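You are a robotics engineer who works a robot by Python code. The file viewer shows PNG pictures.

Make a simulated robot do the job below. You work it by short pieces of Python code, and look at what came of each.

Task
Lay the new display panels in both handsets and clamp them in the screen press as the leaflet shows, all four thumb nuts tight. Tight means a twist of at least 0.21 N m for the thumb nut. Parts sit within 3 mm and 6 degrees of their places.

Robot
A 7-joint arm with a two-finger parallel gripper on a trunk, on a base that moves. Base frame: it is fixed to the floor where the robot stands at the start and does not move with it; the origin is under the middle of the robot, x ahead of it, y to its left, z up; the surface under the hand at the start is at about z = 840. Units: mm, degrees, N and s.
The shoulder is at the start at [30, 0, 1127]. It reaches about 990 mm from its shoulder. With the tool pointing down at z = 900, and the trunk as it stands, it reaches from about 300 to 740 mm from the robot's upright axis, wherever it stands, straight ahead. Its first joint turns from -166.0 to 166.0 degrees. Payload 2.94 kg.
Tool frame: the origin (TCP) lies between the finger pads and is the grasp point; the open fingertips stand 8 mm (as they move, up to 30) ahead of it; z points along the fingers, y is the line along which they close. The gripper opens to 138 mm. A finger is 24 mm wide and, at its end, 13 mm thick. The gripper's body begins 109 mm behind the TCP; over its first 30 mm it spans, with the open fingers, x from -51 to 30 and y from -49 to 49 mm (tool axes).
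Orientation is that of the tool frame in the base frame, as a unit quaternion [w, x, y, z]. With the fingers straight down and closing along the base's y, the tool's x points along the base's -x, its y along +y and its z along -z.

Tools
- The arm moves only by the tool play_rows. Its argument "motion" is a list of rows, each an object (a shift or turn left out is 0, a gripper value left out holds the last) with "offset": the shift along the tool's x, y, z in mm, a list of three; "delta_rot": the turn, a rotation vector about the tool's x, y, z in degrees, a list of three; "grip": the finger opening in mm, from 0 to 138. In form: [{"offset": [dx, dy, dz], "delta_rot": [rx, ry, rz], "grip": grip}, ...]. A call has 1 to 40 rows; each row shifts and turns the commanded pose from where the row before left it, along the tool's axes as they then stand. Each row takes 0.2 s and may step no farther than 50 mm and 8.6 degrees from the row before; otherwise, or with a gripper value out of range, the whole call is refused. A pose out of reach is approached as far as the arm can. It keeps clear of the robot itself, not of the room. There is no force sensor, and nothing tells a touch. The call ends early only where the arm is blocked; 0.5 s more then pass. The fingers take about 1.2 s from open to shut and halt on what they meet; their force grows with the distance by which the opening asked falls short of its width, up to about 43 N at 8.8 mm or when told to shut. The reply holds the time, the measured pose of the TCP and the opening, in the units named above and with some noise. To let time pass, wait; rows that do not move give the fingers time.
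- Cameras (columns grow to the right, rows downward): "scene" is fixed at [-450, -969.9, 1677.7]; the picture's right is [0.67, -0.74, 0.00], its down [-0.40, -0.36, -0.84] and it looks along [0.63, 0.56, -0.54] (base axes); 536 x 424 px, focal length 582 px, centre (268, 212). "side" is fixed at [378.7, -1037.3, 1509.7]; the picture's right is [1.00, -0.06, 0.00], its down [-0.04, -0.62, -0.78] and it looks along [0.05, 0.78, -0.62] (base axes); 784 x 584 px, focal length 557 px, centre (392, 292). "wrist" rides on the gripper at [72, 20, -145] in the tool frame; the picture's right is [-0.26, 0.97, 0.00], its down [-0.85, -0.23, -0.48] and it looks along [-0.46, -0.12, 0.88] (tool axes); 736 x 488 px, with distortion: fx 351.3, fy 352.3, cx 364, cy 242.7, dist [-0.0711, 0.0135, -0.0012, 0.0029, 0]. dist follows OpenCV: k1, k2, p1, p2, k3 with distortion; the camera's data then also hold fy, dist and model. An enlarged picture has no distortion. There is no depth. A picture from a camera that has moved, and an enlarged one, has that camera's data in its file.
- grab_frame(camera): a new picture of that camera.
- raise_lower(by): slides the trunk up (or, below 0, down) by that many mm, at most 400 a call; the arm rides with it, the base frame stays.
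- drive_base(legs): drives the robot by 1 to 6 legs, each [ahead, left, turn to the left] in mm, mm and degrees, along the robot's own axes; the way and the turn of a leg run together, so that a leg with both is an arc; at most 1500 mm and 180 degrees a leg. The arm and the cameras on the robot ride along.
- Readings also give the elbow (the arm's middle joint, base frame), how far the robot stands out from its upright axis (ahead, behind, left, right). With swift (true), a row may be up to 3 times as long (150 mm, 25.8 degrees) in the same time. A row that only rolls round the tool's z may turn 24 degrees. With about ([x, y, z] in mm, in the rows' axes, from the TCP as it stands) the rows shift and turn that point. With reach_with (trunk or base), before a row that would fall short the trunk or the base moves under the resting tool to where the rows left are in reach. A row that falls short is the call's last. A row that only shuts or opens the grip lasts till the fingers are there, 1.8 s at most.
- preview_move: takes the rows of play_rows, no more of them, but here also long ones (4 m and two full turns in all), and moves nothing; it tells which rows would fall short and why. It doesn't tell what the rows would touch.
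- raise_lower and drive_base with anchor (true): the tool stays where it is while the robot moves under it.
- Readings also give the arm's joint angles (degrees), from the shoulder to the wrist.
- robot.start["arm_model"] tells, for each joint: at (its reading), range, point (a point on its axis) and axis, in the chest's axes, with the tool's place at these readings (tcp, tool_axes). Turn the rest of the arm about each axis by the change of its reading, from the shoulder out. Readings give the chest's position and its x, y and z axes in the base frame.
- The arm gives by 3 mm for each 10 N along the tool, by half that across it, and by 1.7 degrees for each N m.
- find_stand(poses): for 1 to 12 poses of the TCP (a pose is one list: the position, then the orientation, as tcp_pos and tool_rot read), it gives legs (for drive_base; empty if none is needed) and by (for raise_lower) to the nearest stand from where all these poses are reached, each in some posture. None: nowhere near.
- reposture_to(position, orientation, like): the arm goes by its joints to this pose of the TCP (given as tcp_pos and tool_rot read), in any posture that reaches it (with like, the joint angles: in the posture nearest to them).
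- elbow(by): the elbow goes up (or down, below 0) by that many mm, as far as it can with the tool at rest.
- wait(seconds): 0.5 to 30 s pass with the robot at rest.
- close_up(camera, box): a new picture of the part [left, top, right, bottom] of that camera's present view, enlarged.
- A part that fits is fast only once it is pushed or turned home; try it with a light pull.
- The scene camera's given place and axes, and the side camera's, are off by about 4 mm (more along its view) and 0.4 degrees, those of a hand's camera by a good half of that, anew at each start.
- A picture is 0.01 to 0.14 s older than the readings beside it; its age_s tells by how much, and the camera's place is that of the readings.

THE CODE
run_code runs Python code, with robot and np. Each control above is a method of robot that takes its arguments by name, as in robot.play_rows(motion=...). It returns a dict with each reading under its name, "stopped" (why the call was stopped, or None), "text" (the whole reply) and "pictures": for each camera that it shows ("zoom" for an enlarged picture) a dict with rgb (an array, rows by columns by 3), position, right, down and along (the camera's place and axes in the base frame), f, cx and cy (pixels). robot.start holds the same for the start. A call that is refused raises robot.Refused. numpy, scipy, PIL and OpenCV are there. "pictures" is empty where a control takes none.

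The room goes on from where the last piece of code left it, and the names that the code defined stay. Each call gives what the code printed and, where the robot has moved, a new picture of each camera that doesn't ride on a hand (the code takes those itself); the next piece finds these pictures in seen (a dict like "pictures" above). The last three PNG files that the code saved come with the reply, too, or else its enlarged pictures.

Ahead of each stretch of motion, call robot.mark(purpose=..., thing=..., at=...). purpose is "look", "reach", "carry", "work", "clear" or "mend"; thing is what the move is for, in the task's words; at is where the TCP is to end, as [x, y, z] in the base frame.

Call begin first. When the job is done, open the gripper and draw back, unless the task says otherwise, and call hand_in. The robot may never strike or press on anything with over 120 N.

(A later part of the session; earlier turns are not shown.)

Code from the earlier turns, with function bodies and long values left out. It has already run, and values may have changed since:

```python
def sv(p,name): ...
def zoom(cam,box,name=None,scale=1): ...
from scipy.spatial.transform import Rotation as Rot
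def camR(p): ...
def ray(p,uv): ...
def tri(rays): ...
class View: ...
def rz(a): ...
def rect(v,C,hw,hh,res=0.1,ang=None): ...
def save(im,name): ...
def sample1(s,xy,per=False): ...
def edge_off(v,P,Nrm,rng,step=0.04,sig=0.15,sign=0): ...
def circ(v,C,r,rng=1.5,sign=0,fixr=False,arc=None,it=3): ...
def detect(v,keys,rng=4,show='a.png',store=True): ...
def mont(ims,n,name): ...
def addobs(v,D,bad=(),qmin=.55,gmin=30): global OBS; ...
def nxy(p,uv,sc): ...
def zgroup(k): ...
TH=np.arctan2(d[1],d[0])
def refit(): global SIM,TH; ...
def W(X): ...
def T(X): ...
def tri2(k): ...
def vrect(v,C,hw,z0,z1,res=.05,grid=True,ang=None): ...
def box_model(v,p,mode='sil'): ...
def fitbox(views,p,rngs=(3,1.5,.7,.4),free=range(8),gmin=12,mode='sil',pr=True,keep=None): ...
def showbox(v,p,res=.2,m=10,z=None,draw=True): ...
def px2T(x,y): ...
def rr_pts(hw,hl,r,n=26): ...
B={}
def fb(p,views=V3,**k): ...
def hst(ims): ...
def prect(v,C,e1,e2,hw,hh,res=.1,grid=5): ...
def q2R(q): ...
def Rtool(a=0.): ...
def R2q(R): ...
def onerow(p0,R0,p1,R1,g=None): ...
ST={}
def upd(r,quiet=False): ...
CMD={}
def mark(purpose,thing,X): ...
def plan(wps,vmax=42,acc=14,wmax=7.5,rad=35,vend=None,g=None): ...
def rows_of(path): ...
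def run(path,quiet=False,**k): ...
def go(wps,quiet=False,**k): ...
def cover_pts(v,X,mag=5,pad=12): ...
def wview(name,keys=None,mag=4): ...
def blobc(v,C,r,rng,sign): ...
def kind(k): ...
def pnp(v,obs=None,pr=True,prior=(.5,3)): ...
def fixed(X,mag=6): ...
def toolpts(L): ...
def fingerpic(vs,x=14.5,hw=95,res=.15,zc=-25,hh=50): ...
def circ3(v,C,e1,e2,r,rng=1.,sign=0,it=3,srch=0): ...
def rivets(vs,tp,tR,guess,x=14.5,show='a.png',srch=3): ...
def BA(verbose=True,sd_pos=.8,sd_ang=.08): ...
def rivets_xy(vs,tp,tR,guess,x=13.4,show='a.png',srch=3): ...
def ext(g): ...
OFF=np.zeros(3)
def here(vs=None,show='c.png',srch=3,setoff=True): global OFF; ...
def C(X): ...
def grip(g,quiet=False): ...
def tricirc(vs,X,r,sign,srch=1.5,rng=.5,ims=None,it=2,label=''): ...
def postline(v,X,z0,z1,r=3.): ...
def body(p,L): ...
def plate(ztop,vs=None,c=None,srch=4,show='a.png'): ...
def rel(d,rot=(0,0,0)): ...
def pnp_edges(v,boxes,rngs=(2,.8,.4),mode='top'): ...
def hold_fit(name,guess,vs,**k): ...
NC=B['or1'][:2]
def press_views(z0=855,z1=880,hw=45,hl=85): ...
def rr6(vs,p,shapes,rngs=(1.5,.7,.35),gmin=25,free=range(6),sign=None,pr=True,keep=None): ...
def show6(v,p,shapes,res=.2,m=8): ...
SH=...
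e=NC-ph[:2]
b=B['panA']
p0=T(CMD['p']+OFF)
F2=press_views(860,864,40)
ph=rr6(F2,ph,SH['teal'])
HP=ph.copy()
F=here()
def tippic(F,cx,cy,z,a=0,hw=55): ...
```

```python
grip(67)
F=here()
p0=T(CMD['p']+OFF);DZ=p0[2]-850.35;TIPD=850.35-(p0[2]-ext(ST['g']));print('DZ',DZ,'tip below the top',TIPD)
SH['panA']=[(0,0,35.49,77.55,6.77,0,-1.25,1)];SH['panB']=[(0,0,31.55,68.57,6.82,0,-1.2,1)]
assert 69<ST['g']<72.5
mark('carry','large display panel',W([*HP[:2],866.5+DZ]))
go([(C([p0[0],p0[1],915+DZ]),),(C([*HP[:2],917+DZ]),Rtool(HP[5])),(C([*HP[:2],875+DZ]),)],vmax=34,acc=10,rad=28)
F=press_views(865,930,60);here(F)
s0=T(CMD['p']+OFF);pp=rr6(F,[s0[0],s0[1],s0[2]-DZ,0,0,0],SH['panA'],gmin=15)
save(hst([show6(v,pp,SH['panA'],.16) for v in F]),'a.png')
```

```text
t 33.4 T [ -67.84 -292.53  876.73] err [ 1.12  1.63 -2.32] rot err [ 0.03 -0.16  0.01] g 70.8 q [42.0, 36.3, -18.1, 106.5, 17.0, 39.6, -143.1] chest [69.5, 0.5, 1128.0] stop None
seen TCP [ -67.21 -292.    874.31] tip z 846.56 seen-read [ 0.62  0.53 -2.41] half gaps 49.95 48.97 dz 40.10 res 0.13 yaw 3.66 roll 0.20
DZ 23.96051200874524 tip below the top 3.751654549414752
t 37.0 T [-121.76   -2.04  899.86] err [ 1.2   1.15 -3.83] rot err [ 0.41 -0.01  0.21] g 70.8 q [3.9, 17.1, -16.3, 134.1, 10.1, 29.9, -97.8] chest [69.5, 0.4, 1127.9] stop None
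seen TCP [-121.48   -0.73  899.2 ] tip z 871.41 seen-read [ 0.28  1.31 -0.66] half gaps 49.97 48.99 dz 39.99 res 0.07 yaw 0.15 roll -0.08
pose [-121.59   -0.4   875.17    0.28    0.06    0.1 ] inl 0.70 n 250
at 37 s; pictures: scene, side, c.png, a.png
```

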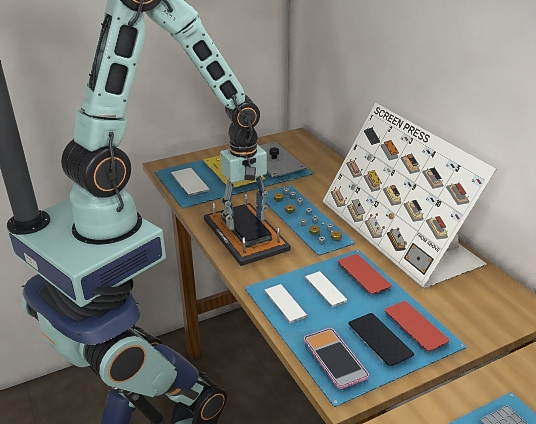

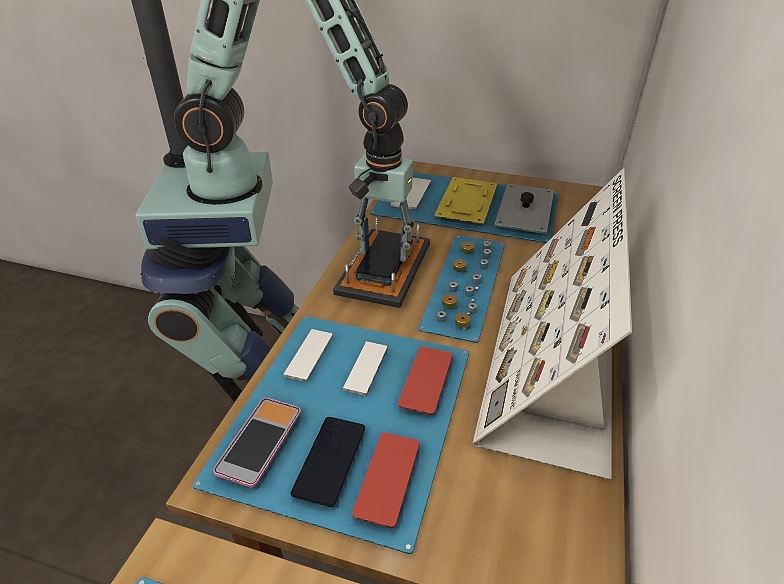

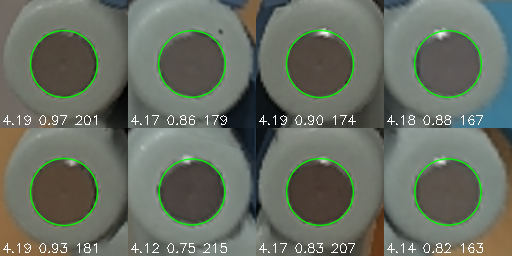

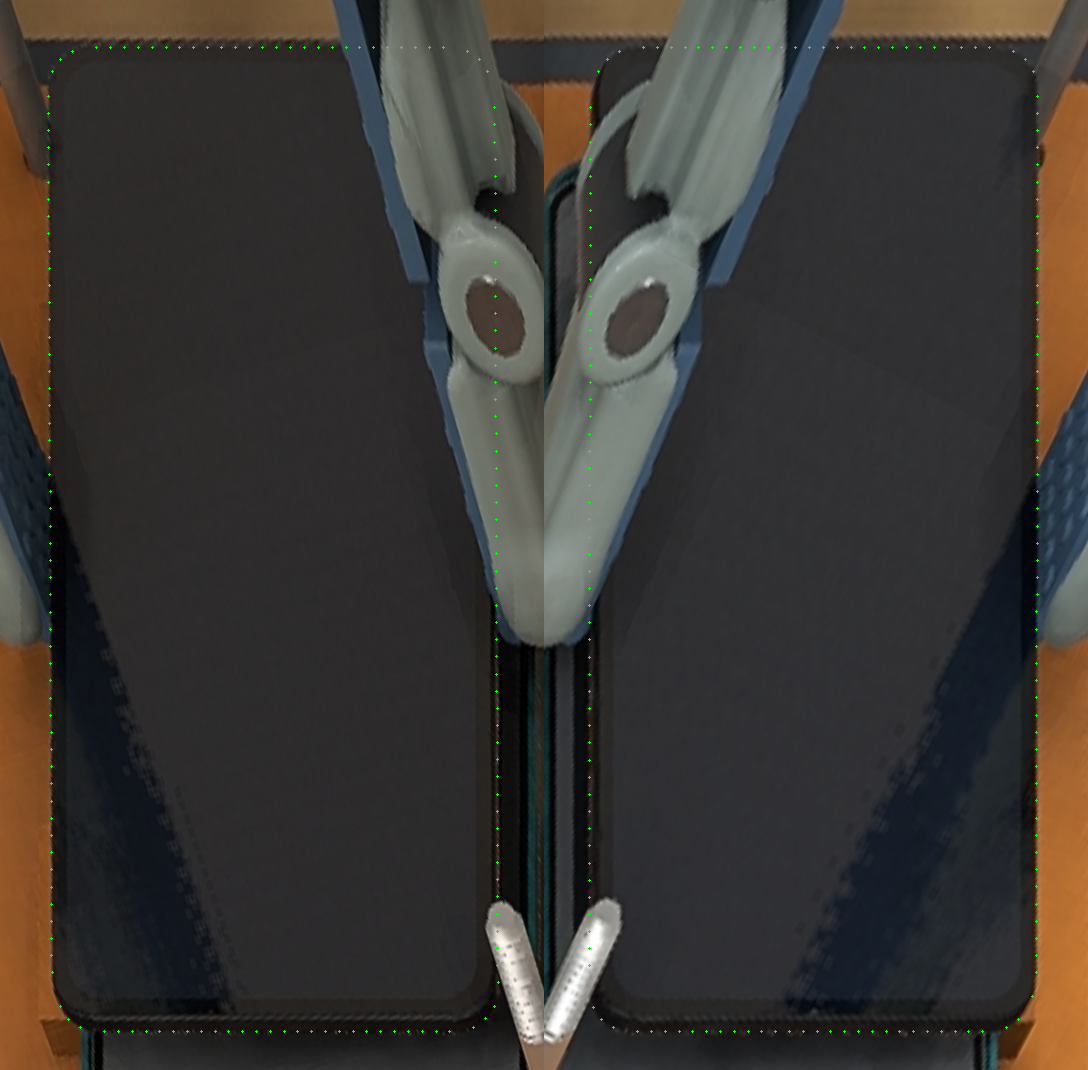

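```python
def panel_pose(name,g,show=True):
    F=press_views(g[2]-6,g[2]+62,58);here(F);s0=T(CMD['p']+OFF)
    p=rr6(F,[s0[0],s0[1],s0[2]-DZ,*g[3:]],SH[name],rngs=(.8,.5,.3),gmin=15)
    if show: save(hst([show6(v,p,SH[name],.16) for v in F]),'a.png')
    return p,s0
go([rel([.3,-.55,-4.2],[0,0,-.16])],vmax=3,acc=2)
pp,s0=panel_pose('panA',pp-[0,0,4,0,0,0]);print('to go',HP[:2]-pp[:2],HP[5]-pp[5])
```

```text
t 37.9 T [-121.76   -2.04  897.26] err [ 0.9   1.7  -2.23] rot err [0.32 0.06 0.37] g 70.8 q [4.2, 17.7, -16.0, 134.2, 10.4, 29.2, -98.2] chest [69.5, 0.5, 1127.9] stop None
seen TCP [-121.46   -0.73  894.91] tip z 867.16 seen-read [ 0.3   1.31 -2.34] half gaps 49.98 48.99 dz 39.96 res 0.04 yaw 0.16 roll -0.10
pose [-121.51   -0.36  870.87    0.28    0.08    0.11] inl 0.71 n 265
to go [ 0.29 -0.68] -0.16875727982504576
at 38 s; pictures: scene, side, c.png, a.png
```

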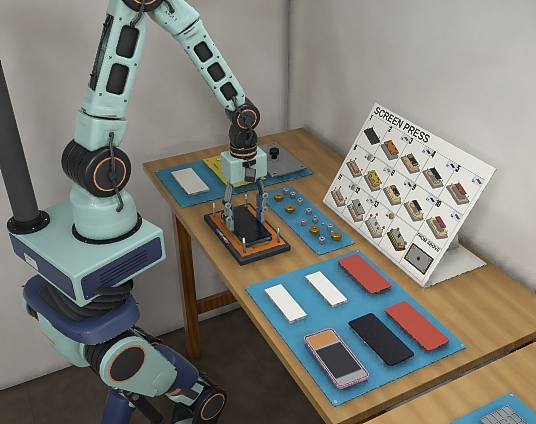

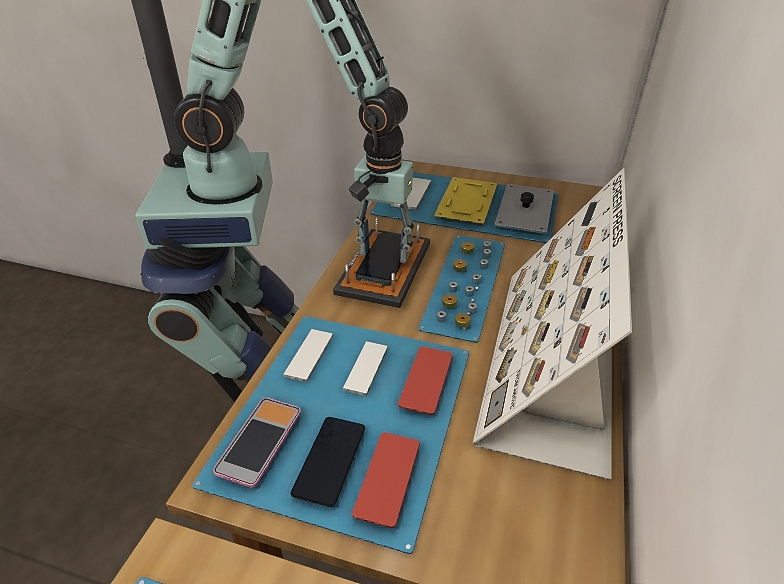

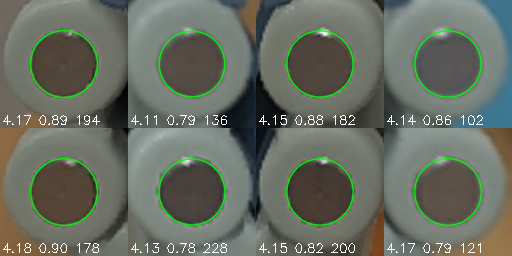

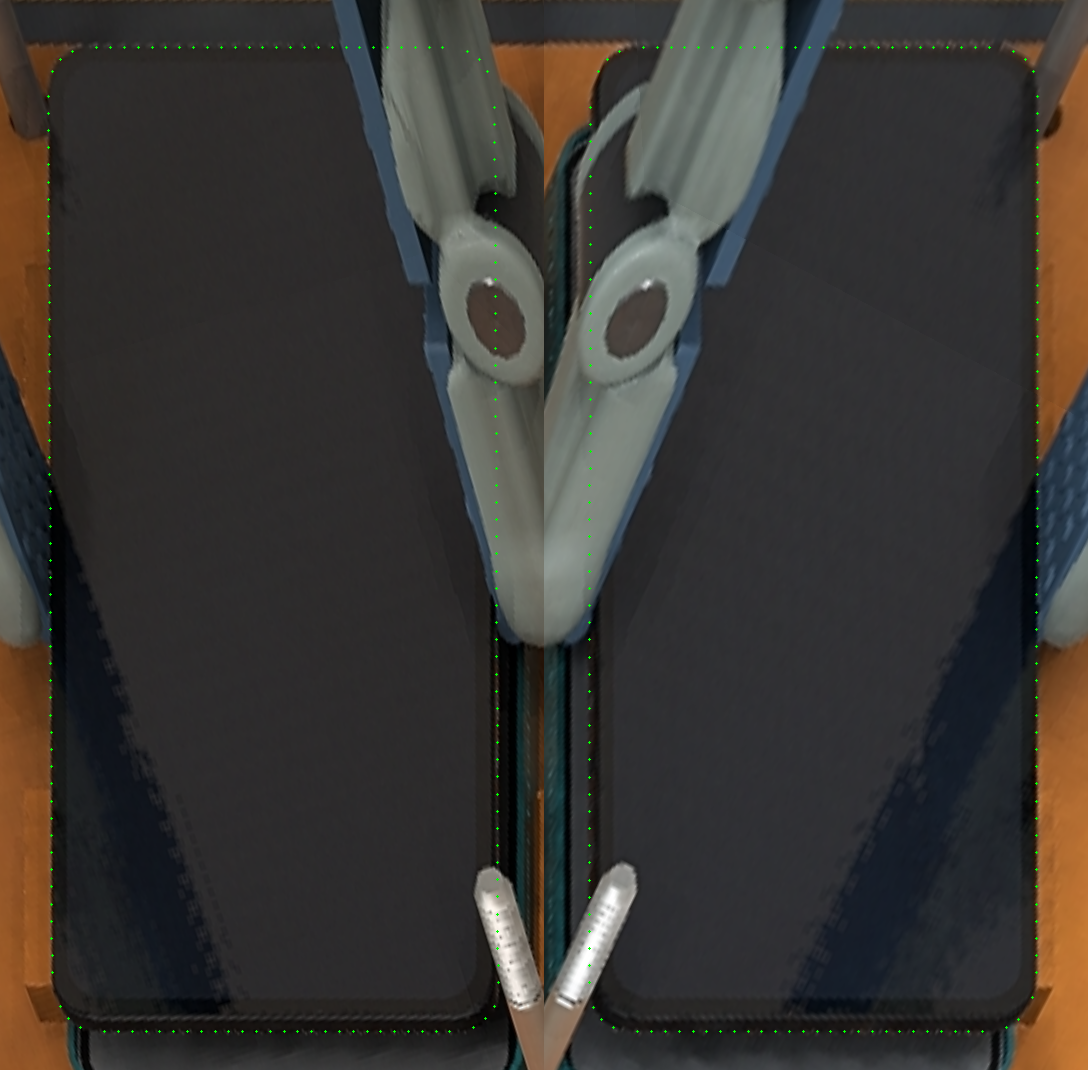

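```python
go([rel([.25,-.55,-2.4],[0,0,-.16])],vmax=3,acc=2)
pp,s0=panel_pose('panA',pp-[0,0,2.4,0,0,0]);print('to go',HP[:2]-pp[:2],HP[5]-pp[5])
```

```text
t 39.0 T [-121.86   -2.08  893.85] err [ 0.56  2.22 -3.23] rot err [0.32 0.06 0.05] g 70.8 q [4.5, 18.1, -16.0, 134.3, 10.7, 28.8, -98.2] chest [69.5, 0.5, 1127.9] stop None
seen TCP [-121.46   -2.33  892.55] tip z 864.79 seen-read [ 0.4  -0.25 -1.3 ] half gaps 49.98 48.98 dz 39.97 res 0.02 yaw -0.34 roll -0.10
pose [-121.48   -1.92  868.56    0.33    0.14   -0.39] inl 0.77 n 264
to go [0.26 0.88] 0.3267588465374209
at 39 s; pictures: scene, side, c.png, a.png
```

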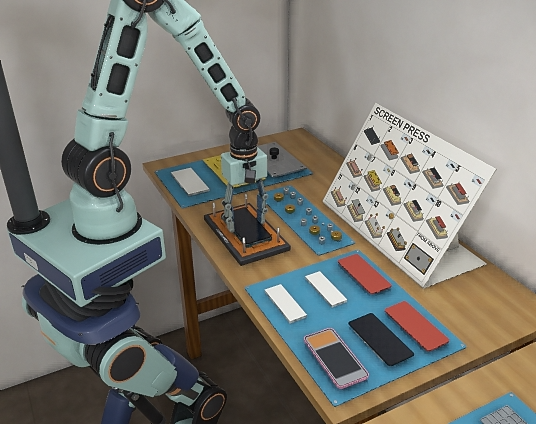

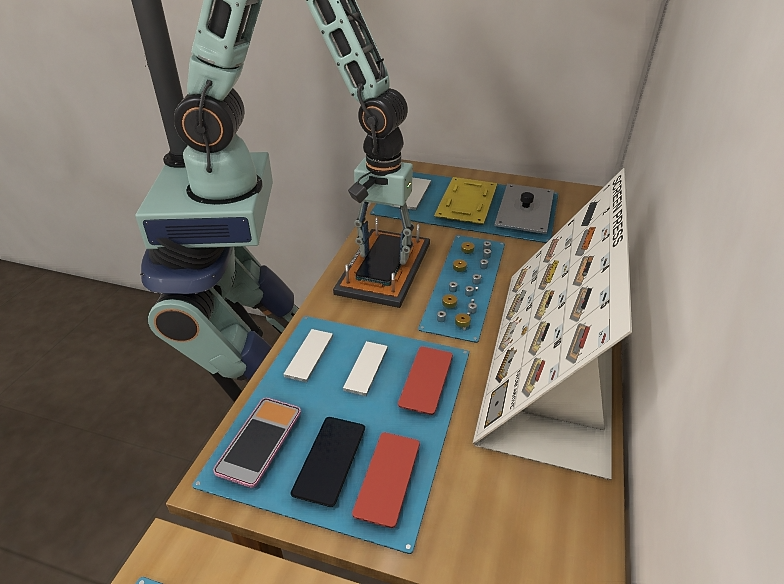

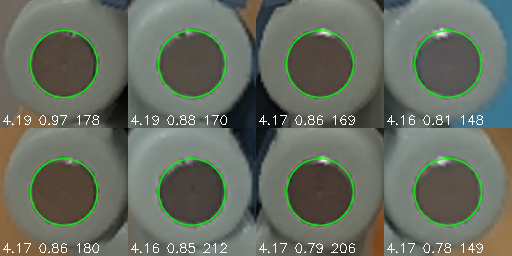

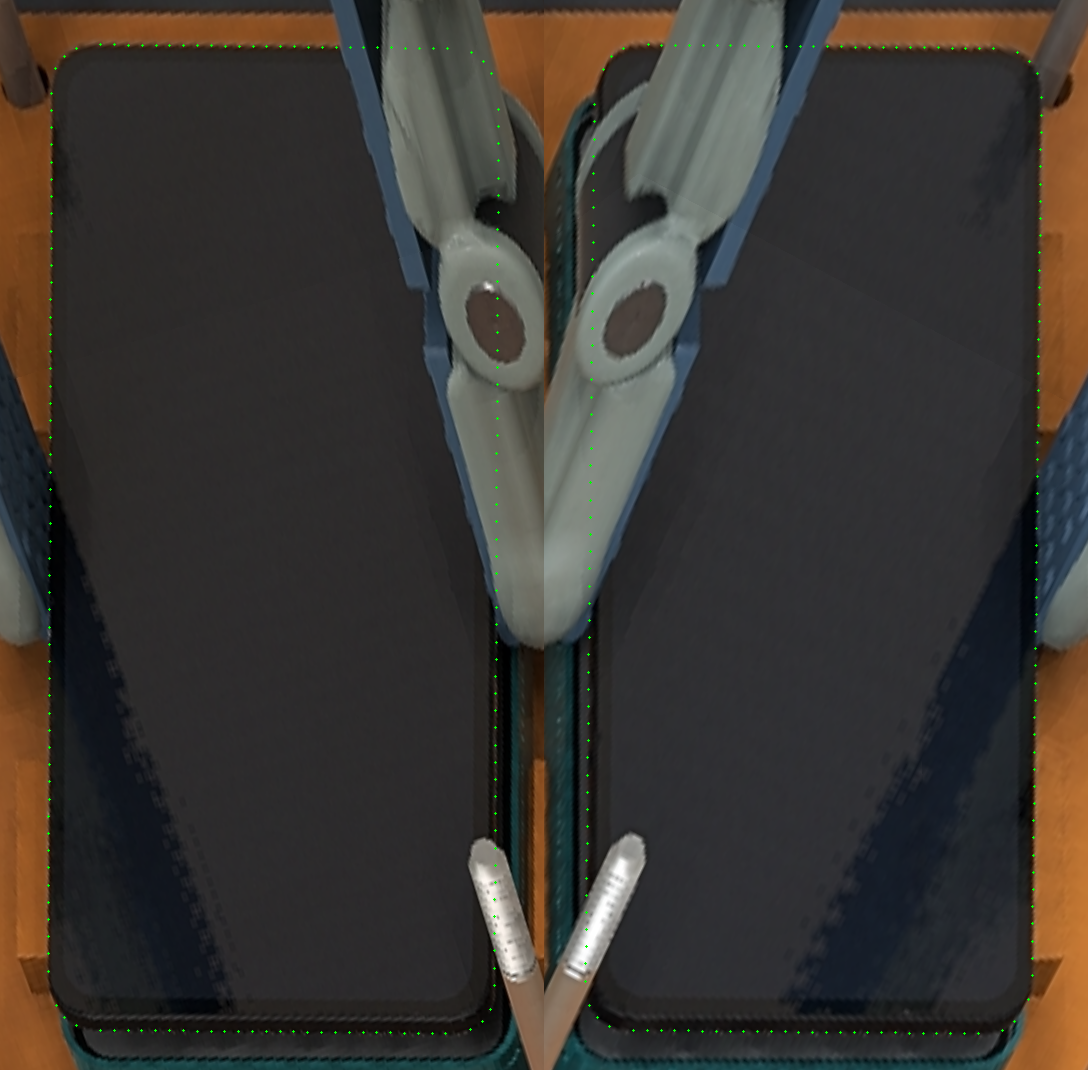

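```python
AM=robot.start['arm_model']
def FK(q,chest):
    R=np.eye(3);t=np.zeros(3)
    for qi,q0,p,a in zip(q,AM['at'],AM['point'],AM['axis']):
        a=np.array(a)/np.linalg.norm(a);Ri=Rot.from_rotvec(a*np.radians(qi-q0)).as_matrix();p=np.array(p);t=t+R@(p-Ri@p);R=R@Ri
    return R@np.array(AM['tcp'])+t+chest,R@np.array(AM['tool_axes']).T
dat=[([7.4,14.4,-12.3,133.3,6.0,33.0,-93.4],[69.6,.5,1128.0],[-121.35,-1.14,919.4],[-120.25,-.28,915.54]),
([7.2,14.4,-12.2,133.9,6.0,32.4,-93.2],[69.5,.5,1128],[-123.58,.8,916.29],[-123.1,1.2,913.3]),
([7.3,20.8,-12.2,135.0,10.4,24.8,-97.5],[69.7,.5,1128],[-121.86,-1.22,874.52],[-122.35,.11,872.44]),
([4.7,17.8,-14.9,134.8,9.5,28.2,-96.6],[69.6,.5,1128.6],[-124.85,-.96,894.76],[-123.68,.47,892.72]),
([5.1,18.4,-14.7,134.4,9.8,28.0,-97.0],[69.6,.4,1128.6],[-122.89,-.75,893.15],[-121.35,-.21,890.29]),
([5.6,19.3,-14.3,134.6,10.2,27.0,-97.6],[69.6,.5,1128.6],[-122.24,-2.76,887.14],[-121.33,-1.19,884.58]),
([3.9,17.1,-16.3,134.1,10.1,29.9,-97.8],[69.5,.4,1127.9],[-121.76,-2.04,899.86],[-121.48,-.73,899.2]),
([4.2,17.7,-16.0,134.2,10.4,29.2,-98.2],[69.5,.5,1127.9],[-121.76,-2.04,897.26],[-121.46,-.73,894.91]),
([4.5,18.1,-16.0,134.3,10.7,28.8,-98.2],[69.5,.5,1127.9],[-121.86,-2.08,893.85],[-121.46,-2.33,892.55])]
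for q,ch,rd,se in dat:
    p,R=FK(q,np.array(ch));print('read-FK',np.array(rd)-T(p),'seen-FK',np.array(se)-T(p),'rot',np.degrees(rz(TH).T@Rot.from_matrix(R@Rtool().T).as_rotvec()))
q=np.array(dat[-1][0]);p0,R0=FK(q,0)
for i in range(7):
    qq=q.copy();qq[i]+=.1;p,R=FK(qq,0);print(i+1,rz(TH).T@(p-p0),np.degrees(rz(TH).T@Rot.from_matrix(R@R0.T).as_rotvec())*10)
print(ST['r']['text'])
```

```text
read-FK [1.58 0.01 0.18] seen-FK [ 2.68  0.87 -3.68] rot [ 0.22  0.24 -0.38]
read-FK [ 2.44  0.6  -0.64] seen-FK [ 2.92  1.   -3.63] rot [ 0.19  0.25 -0.31]
read-FK [ 2.9  -0.88 -1.85] seen-FK [ 2.41  0.45 -3.93] rot [ 0.05 -0.19 -0.07]
read-FK [ 1.13 -0.65 -1.08] seen-FK [ 2.3   0.78 -3.12] rot [-0.03 -0.09 -0.1 ]
read-FK [ 0.46  0.53 -0.55] seen-FK [ 2.    1.07 -3.41] rot [-0.01 -0.11 -0.14]
read-FK [ 2.   -0.55 -0.57] seen-FK [ 2.91  1.02 -3.13] rot [-0.07 -0.03 -0.03]
read-FK [ 2.   -0.39 -2.29] seen-FK [ 2.28  0.92 -2.95] rot [0.28 0.07 0.1 ]
read-FK [ 1.99 -0.27 -0.99] seen-FK [ 2.29  1.04 -3.34] rot [0.25 0.05 0.21]
read-FK [ 2.38  1.54 -1.78] seen-FK [ 2.78  1.29 -3.08] rot [ 0.22  0.12 -0.36]
1 [ 0.02 -0.59 -0.  ] [ 0.  0. -1.]
2 [-0.39 -0.11 -0.57] [-0.28  0.96 -0.  ]
3 [-0.05  0.68 -0.05] [0.3  0.09 0.95]
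4 [-0.98 -0.04 -0.34] [-0.01  1.   -0.09]
5 [0.03 0.23 0.  ] [ 0.47 -0.07 -0.88]
6 [-0.47  0.07  0.  ] [0.15 0.99 0.  ]
7 [-0. -0. -0.] [-0.  0. -1.]
t: 39.0
tcp_pos: [420.0, -108.1, 895.1]
tool_rot: [0.002, -0.567, 0.824, 0.002]
grip_width: 70.8
joint angles: [4.5, 18.1, -16.0, 134.3, 10.7, 28.8, -98.2]
elbow: [243.6, -19.2, 1456.9]
joints allow a turn about the tool's z of: [320.0, -140.0]
trunk travel left (down, up): [-347.0, 106.0]
robot x, y, heading: [72.7, 1.8, -0.1]
stands out: [404.0, 283.0, 283.0, 283.0]
chest position: [69.5, 0.5, 1127.9]
chest axes: [[1.0, 0.0, 0.0], [0.0, 1.0, 0.0], [0.0, 0.0, 1.0]]
at 39 s; pictures: none, as the robot has not moved
```

```python
go([rel([.2,.55,-1.5],[0,0,.16])],vmax=3,acc=2)
pp,s0=panel_pose('panA',pp+[0,.8,-1.5,0,0,.2]);print('to go',HP[:2]-pp[:2],HP[5]-pp[5])
```

```text
t 39.6 T [-121.52   -2.7   893.85] err [ 0.7   1.05 -1.73] rot err [ 0.22  0.12 -0.11] g 70.8 q [4.5, 18.3, -15.9, 134.2, 10.8, 28.7, -98.2] chest [69.6, 0.5, 1127.9] stop None
seen TCP [-120.68   -1.5   891.62] tip z 863.87 seen-read [ 0.84  1.2  -2.23] half gaps 49.98 49.00 dz 40.00 res 0.03 yaw -0.35 roll -0.07
pose [-120.65   -1.14  867.71    0.37    0.21   -0.36] inl 0.74 n 265
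to go [-0.56  0.1 ] 0.30317135594712274
at 40 s; pictures: scene, side, c.png, a.png
```

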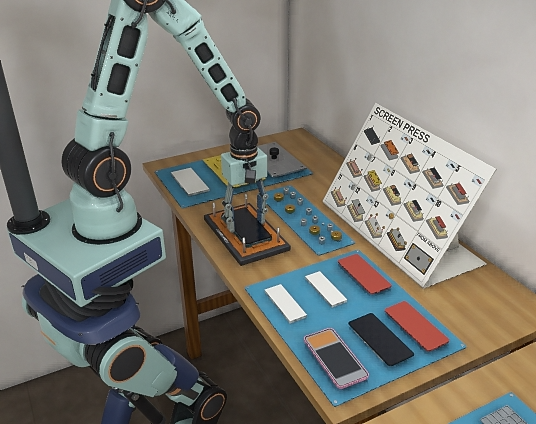

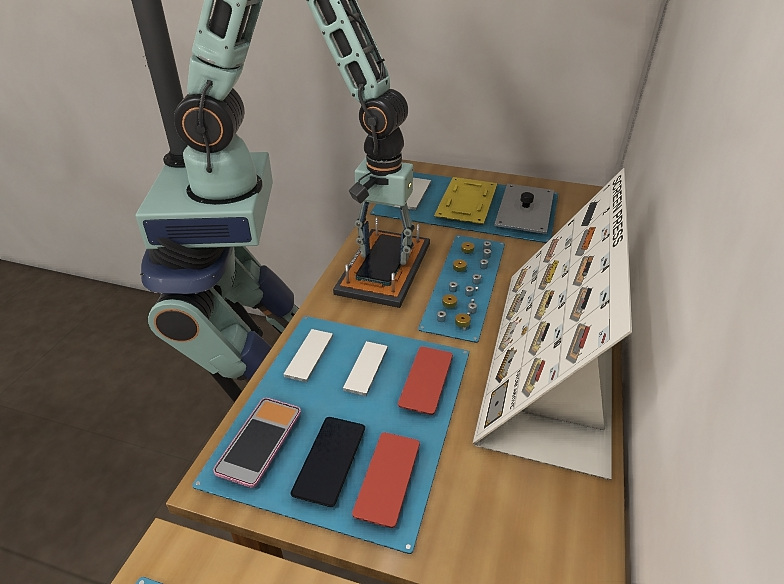

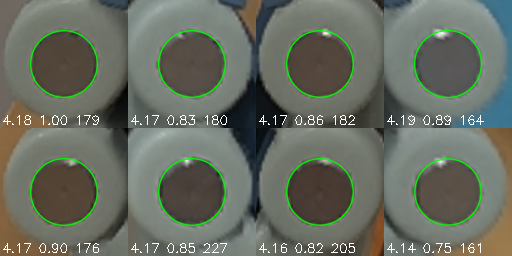

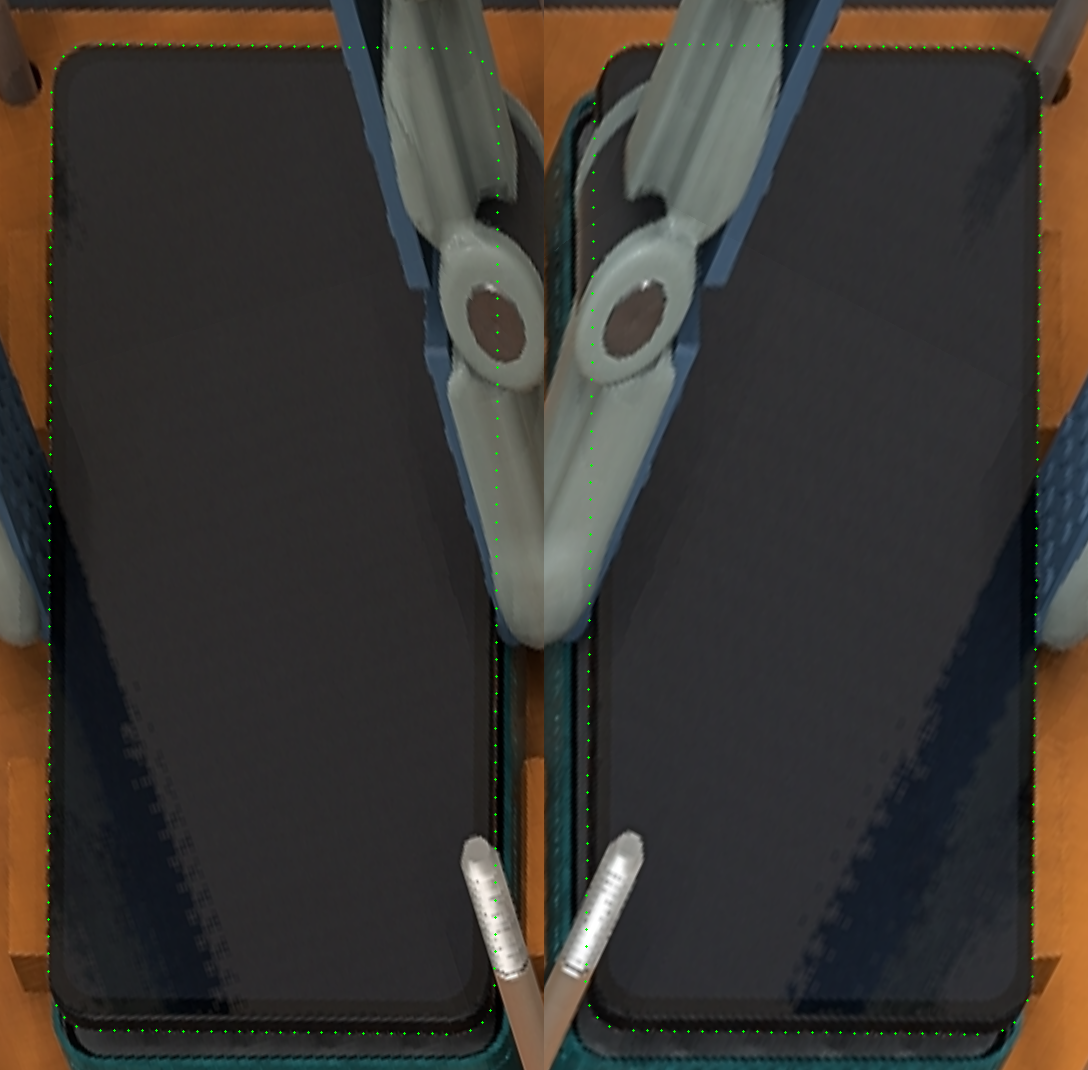

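```python
go([rel([-.45,.15,-.9],[0,0,.32])],vmax=3,acc=2)
pp,s0=panel_pose('panA',pp+[-.4,0,-1,0,0,.2]);print('to go',HP[:2]-pp[:2],HP[5]-pp[5])
```

```text
t 40.2 T [-122.25   -3.3   892.35] err [ 0.41  0.3  -2.33] rot err [ 0.16  0.03 -0.01] g 70.8 q [4.5, 18.3, -15.7, 134.4, 10.8, 28.4, -98.4] chest [69.5, 0.5, 1127.9] stop None
seen TCP [-121.51   -1.31  890.91] tip z 863.18 seen-read [ 0.75  1.99 -1.44] half gaps 49.98 48.97 dz 40.00 res 0.05 yaw 0.00 roll -0.02
pose [-121.47   -0.92  866.98    0.33    0.16    0.02] inl 0.80 n 261
to go [ 0.25 -0.12] -0.08263008460789042
at 40 s; pictures: scene, side, c.png, a.png
```

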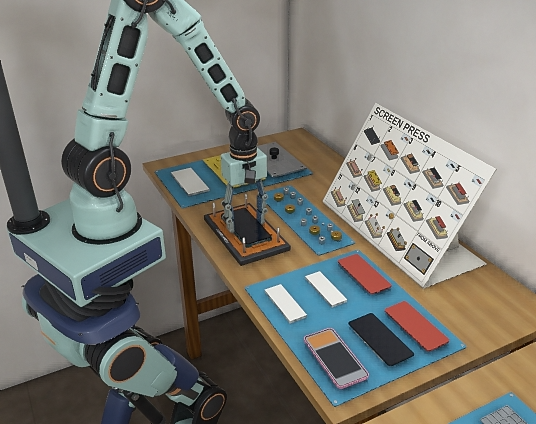

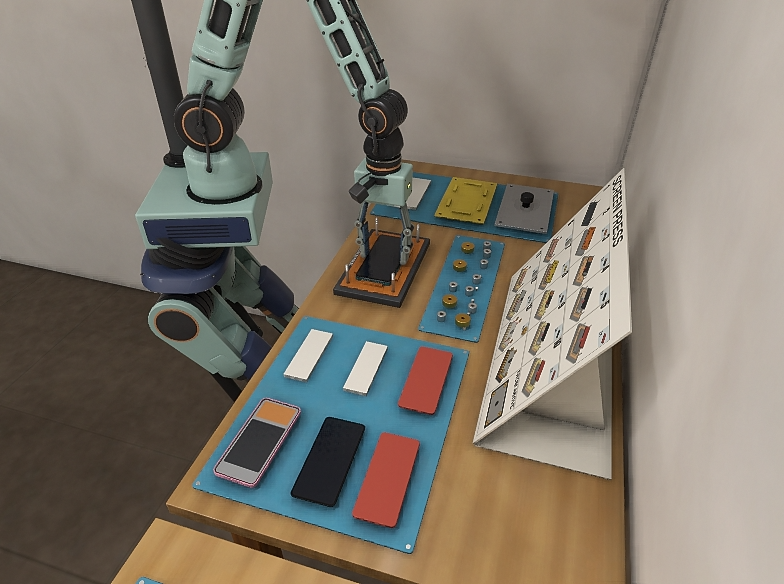

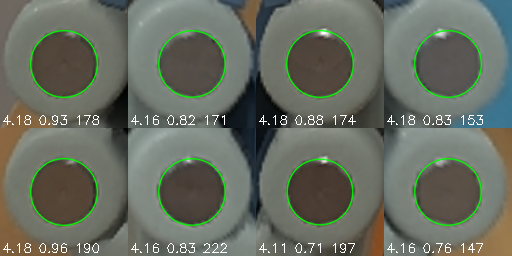

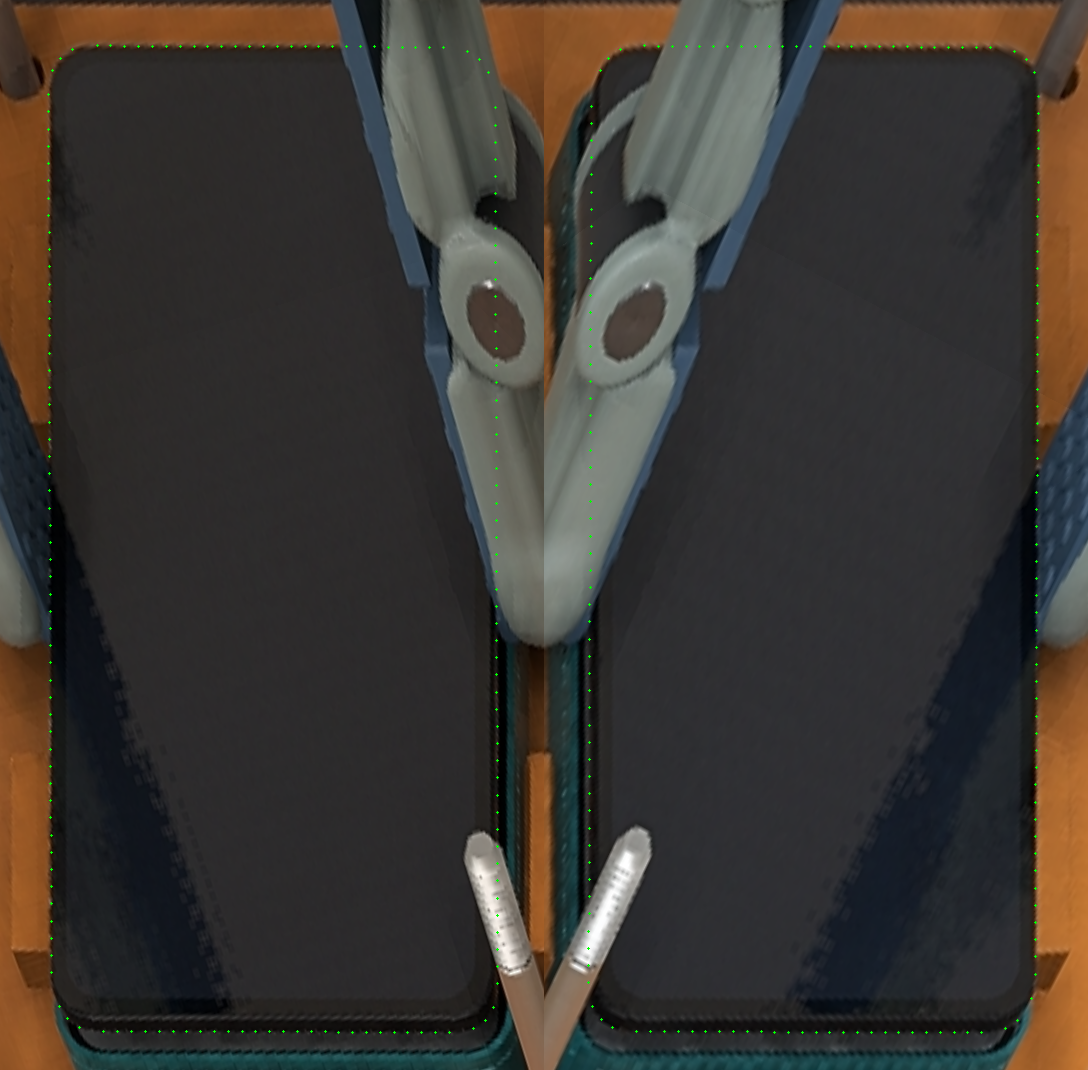

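```python
mark('clear','large display panel',W([*HP[:2],891]))
grip(79)
F=press_views(858,866,40)
pp=rr6(F,[*pp[:2],863.4,0,0,0],SH['panA'],rngs=(1.2,.6,.3),gmin=15)
def corners(F,c,z,hw,hl,name='a.png',s=9):
    mont([prect(v,W([c[0]+sx*(hw-4),c[1]+sy*(hl-4),z]),rz(TH)[:,0],rz(TH)[:,1],s,s,s/150,0) for v in F for sx,sy in[(-1,1),(1,1),(-1,-1),(1,-1)]],4,name)
corners(F,HP,863,37,79)
Vw=View('wrist','w');Vw.cover(W([[HP[0]+a,HP[1]+b_,863] for a in(-40,40) for b_ in(-82,82)]),3)
corners([Vw],HP,863,37,79,'b.png');sv(Vw.full,'c.png')
```

```text
t 40.7 T [-122.35   -3.33  892.35] err [ 0.32  0.27 -2.33] rot err [0.16 0.03 0.05] g 79.2 q [4.5, 18.3, -15.7, 134.4, 10.8, 28.3, -98.4] chest [69.5, 0.5, 1127.9] stop None
pose [-121.31   -0.83  863.63   -0.04   -0.06   -0.01] inl 0.80 n 274
at 41 s; pictures: scene, side, a.png, b.png, c.png
```

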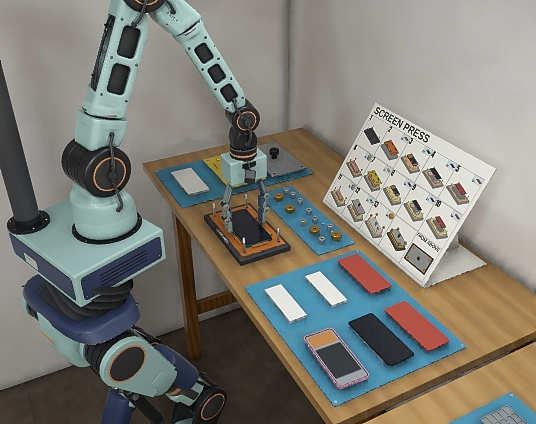

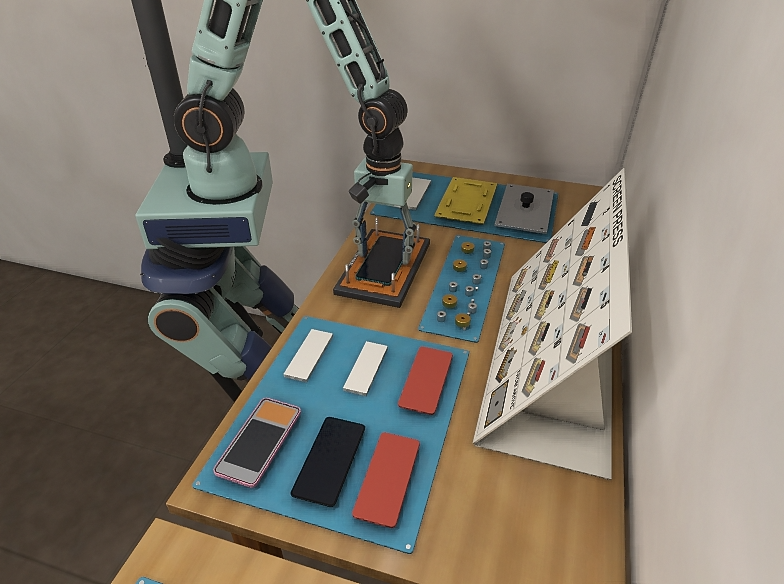

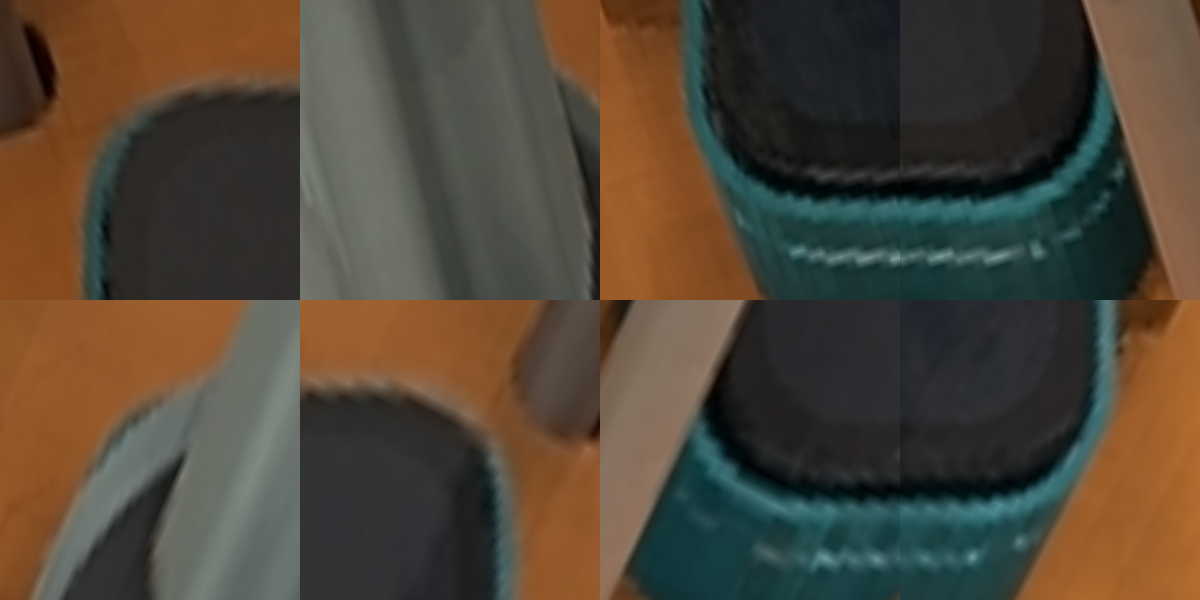

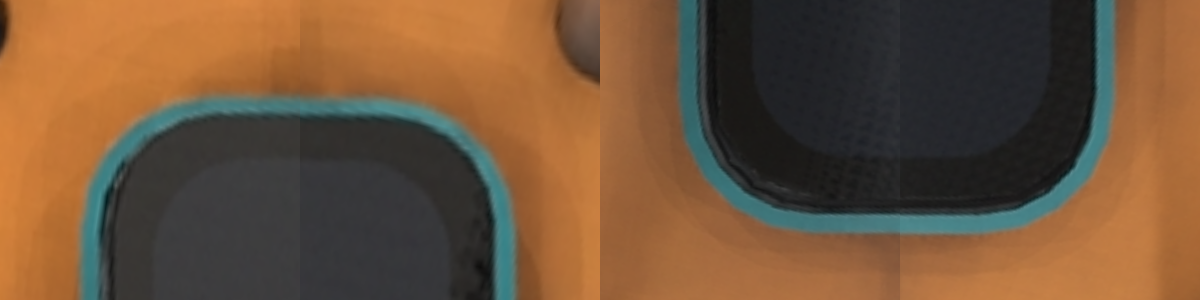

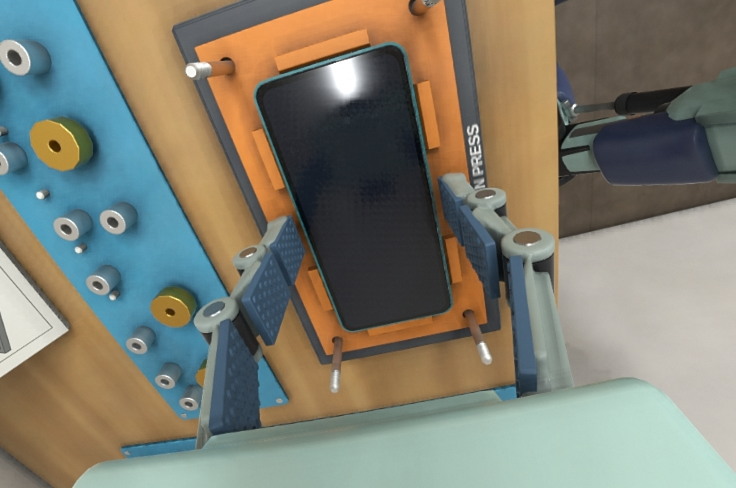

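```python
b=B['padA'];mark('reach','red pad',W([b[0],b[1],877]))
p0=T(CMD['p']+OFF)
go([(C([p0[0],p0[1],945]),),(C([b[0],b[1],945]),Rtool(b[2]),69),(C([b[0],b[1],886]),)],vmax=38,acc=11,rad=30)
F=here()
go([(C([b[0],b[1],847.7+ext(58)]),)],vmax=5,acc=3)
F=here()
s0=T(CMD['p']+OFF);assert abs(s0[2]-847.7-ext(58))<1.2 and np.abs(s0[:2]-b[:2]).max()<2.5
grip(54)
F=here();save(tippic(F,b[0],b[1],850,b[2],50),'a.png')
```

```text
t 44.3 T [  40.31 -285.88  887.44] err [ 1.55  2.   -2.33] rot err [ 0.12 -0.22  0.15] g 69.1 q [37.7, 45.8, -17.6, 85.5, 16.3, 51.1, -130.1] chest [69.6, 0.5, 1128.3] stop None
seen TCP [  40.62 -285.07  885.4 ] tip z 857.46 seen-read [ 0.31  0.81 -2.05] half gaps 49.44 48.44 dz 39.98 res 0.11 yaw 0.28 roll 0.07
t 45.5 T [  39.42 -285.79  879.53] err [ 1.35  2.63 -1.62] rot err [ 0.12 -0.22  0.15] g 69.1 q [37.9, 46.6, -17.2, 85.6, 16.5, 50.1, -130.2] chest [69.5, 0.6, 1128.3] stop None
seen TCP [  40.86 -284.68  876.86] tip z 848.96 seen-read [ 1.44  1.1  -2.66] half gaps 49.48 48.48 dz 39.92 res 0.21 yaw 0.30 roll 0.15
t 46.0 T [  39.36 -285.92  879.53] err [ 1.29  2.5  -1.62] rot err [ 0.12 -0.22  0.15] g 58.0 q [37.9, 46.6, -17.2, 85.6, 16.4, 50.2, -130.2] chest [69.5, 0.5, 1128.3] stop None
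seen TCP [  40.82 -285.01  876.8 ] tip z 847.74 seen-read [ 1.46  0.9  -2.72] half gaps 43.54 42.58 dz 39.94 res 0.16 yaw 0.22 roll 0.12
at 46 s; pictures: scene, side, c.png, a.png
```

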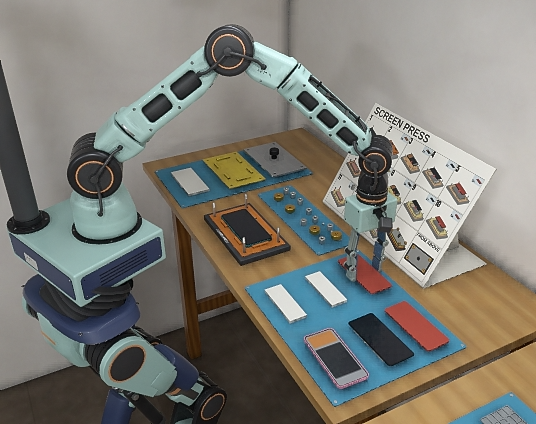

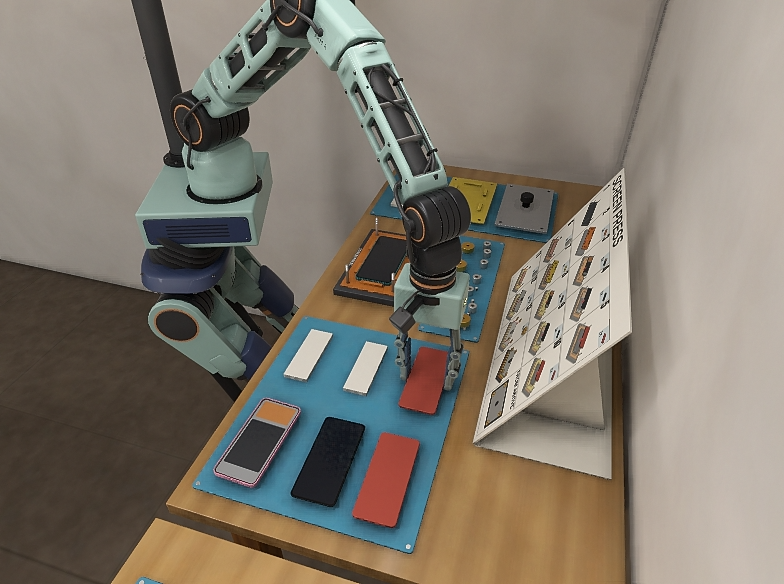

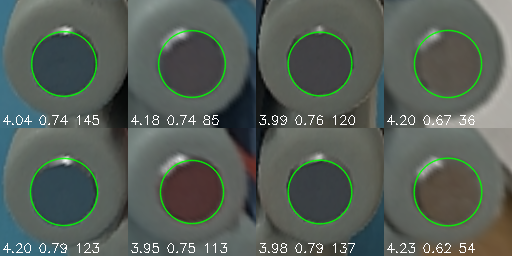

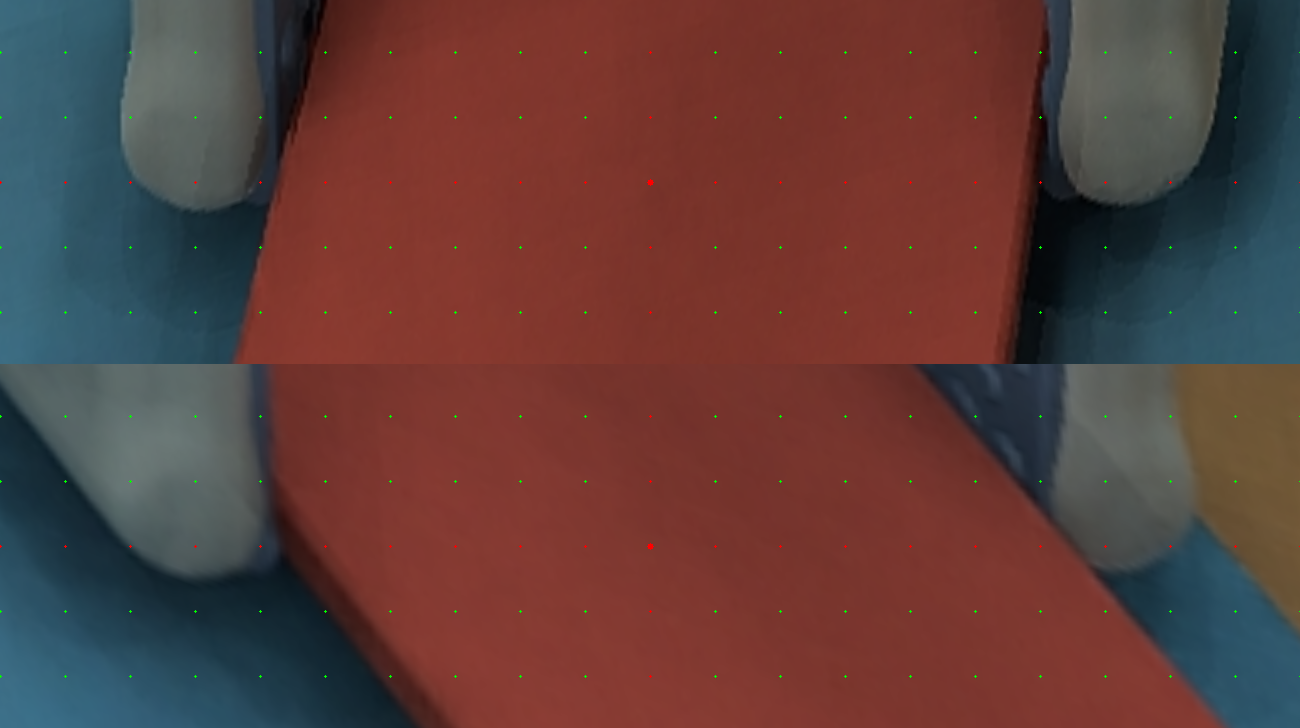

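```python
p0=T(CMD['p']+OFF);DZ=p0[2]-853.0;SH['pad']=[(0,0,29,68,6,0,-3.8,0)]
tg=np.array([-121.7,-.4]);mark('carry','red pad',W([*tg,893]))
go([(C([p0[0],p0[1],917+DZ]),),(C([tg[0],tg[1]+.6,919+DZ]),Rtool(0)),(C([tg[0],tg[1]+.6,875+DZ]),)],vmax=34,acc=10,rad=28)
pp,s0=panel_pose('pad',np.r_[tg,875,0,0,0])
e=tg-pp[:2];dz=864.1-(s0[2]-ext(58));print(e,dz)
go([rel([*e,dz],[0,0,-pp[5]])],vmax=4,acc=2)
pp,s0=panel_pose('pad',np.r_[tg,pp[2]+dz,0,0,0])
```

```text
t 49.9 T [-124.24   -1.15  901.67] err [ 0.22  2.05 -1.49] rot err [ 0.19 -0.13  0.15] g 58.0 q [3.7, 16.7, -16.4, 134.6, 9.6, 29.5, -97.3] chest [69.5, 0.5, 1128.3] stop None
seen TCP [-123.31   -0.61  899.87] tip z 870.79 seen-read [ 0.93  0.54 -1.79] half gaps 43.47 42.50 dz 39.96 res 0.07 yaw 0.19 roll 0.14
pose [-123.4    -0.61  875.65    0.07   -0.31    0.04] inl 0.66 n 286
[1.7  0.21] -6.699644311023917
t 51.2 T [-123.42   -1.06  894.76] err [-0.67  1.94 -1.69] rot err [ 0.09 -0.07  0.19] g 58.0 q [4.0, 18.0, -15.9, 134.4, 10.2, 28.5, -97.7] chest [69.6, 0.4, 1128.3] stop None
seen TCP [-121.38    0.09  893.25] tip z 864.16 seen-read [ 2.03  1.15 -1.51] half gaps 43.47 42.49 dz 40.01 res 0.03 yaw 0.18 roll 0.13
pose [-121.41    0.1   869.31    0.14   -0.12    0.02] inl 0.67 n 287
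at 51 s; pictures: scene, side, c.png, a.png
```

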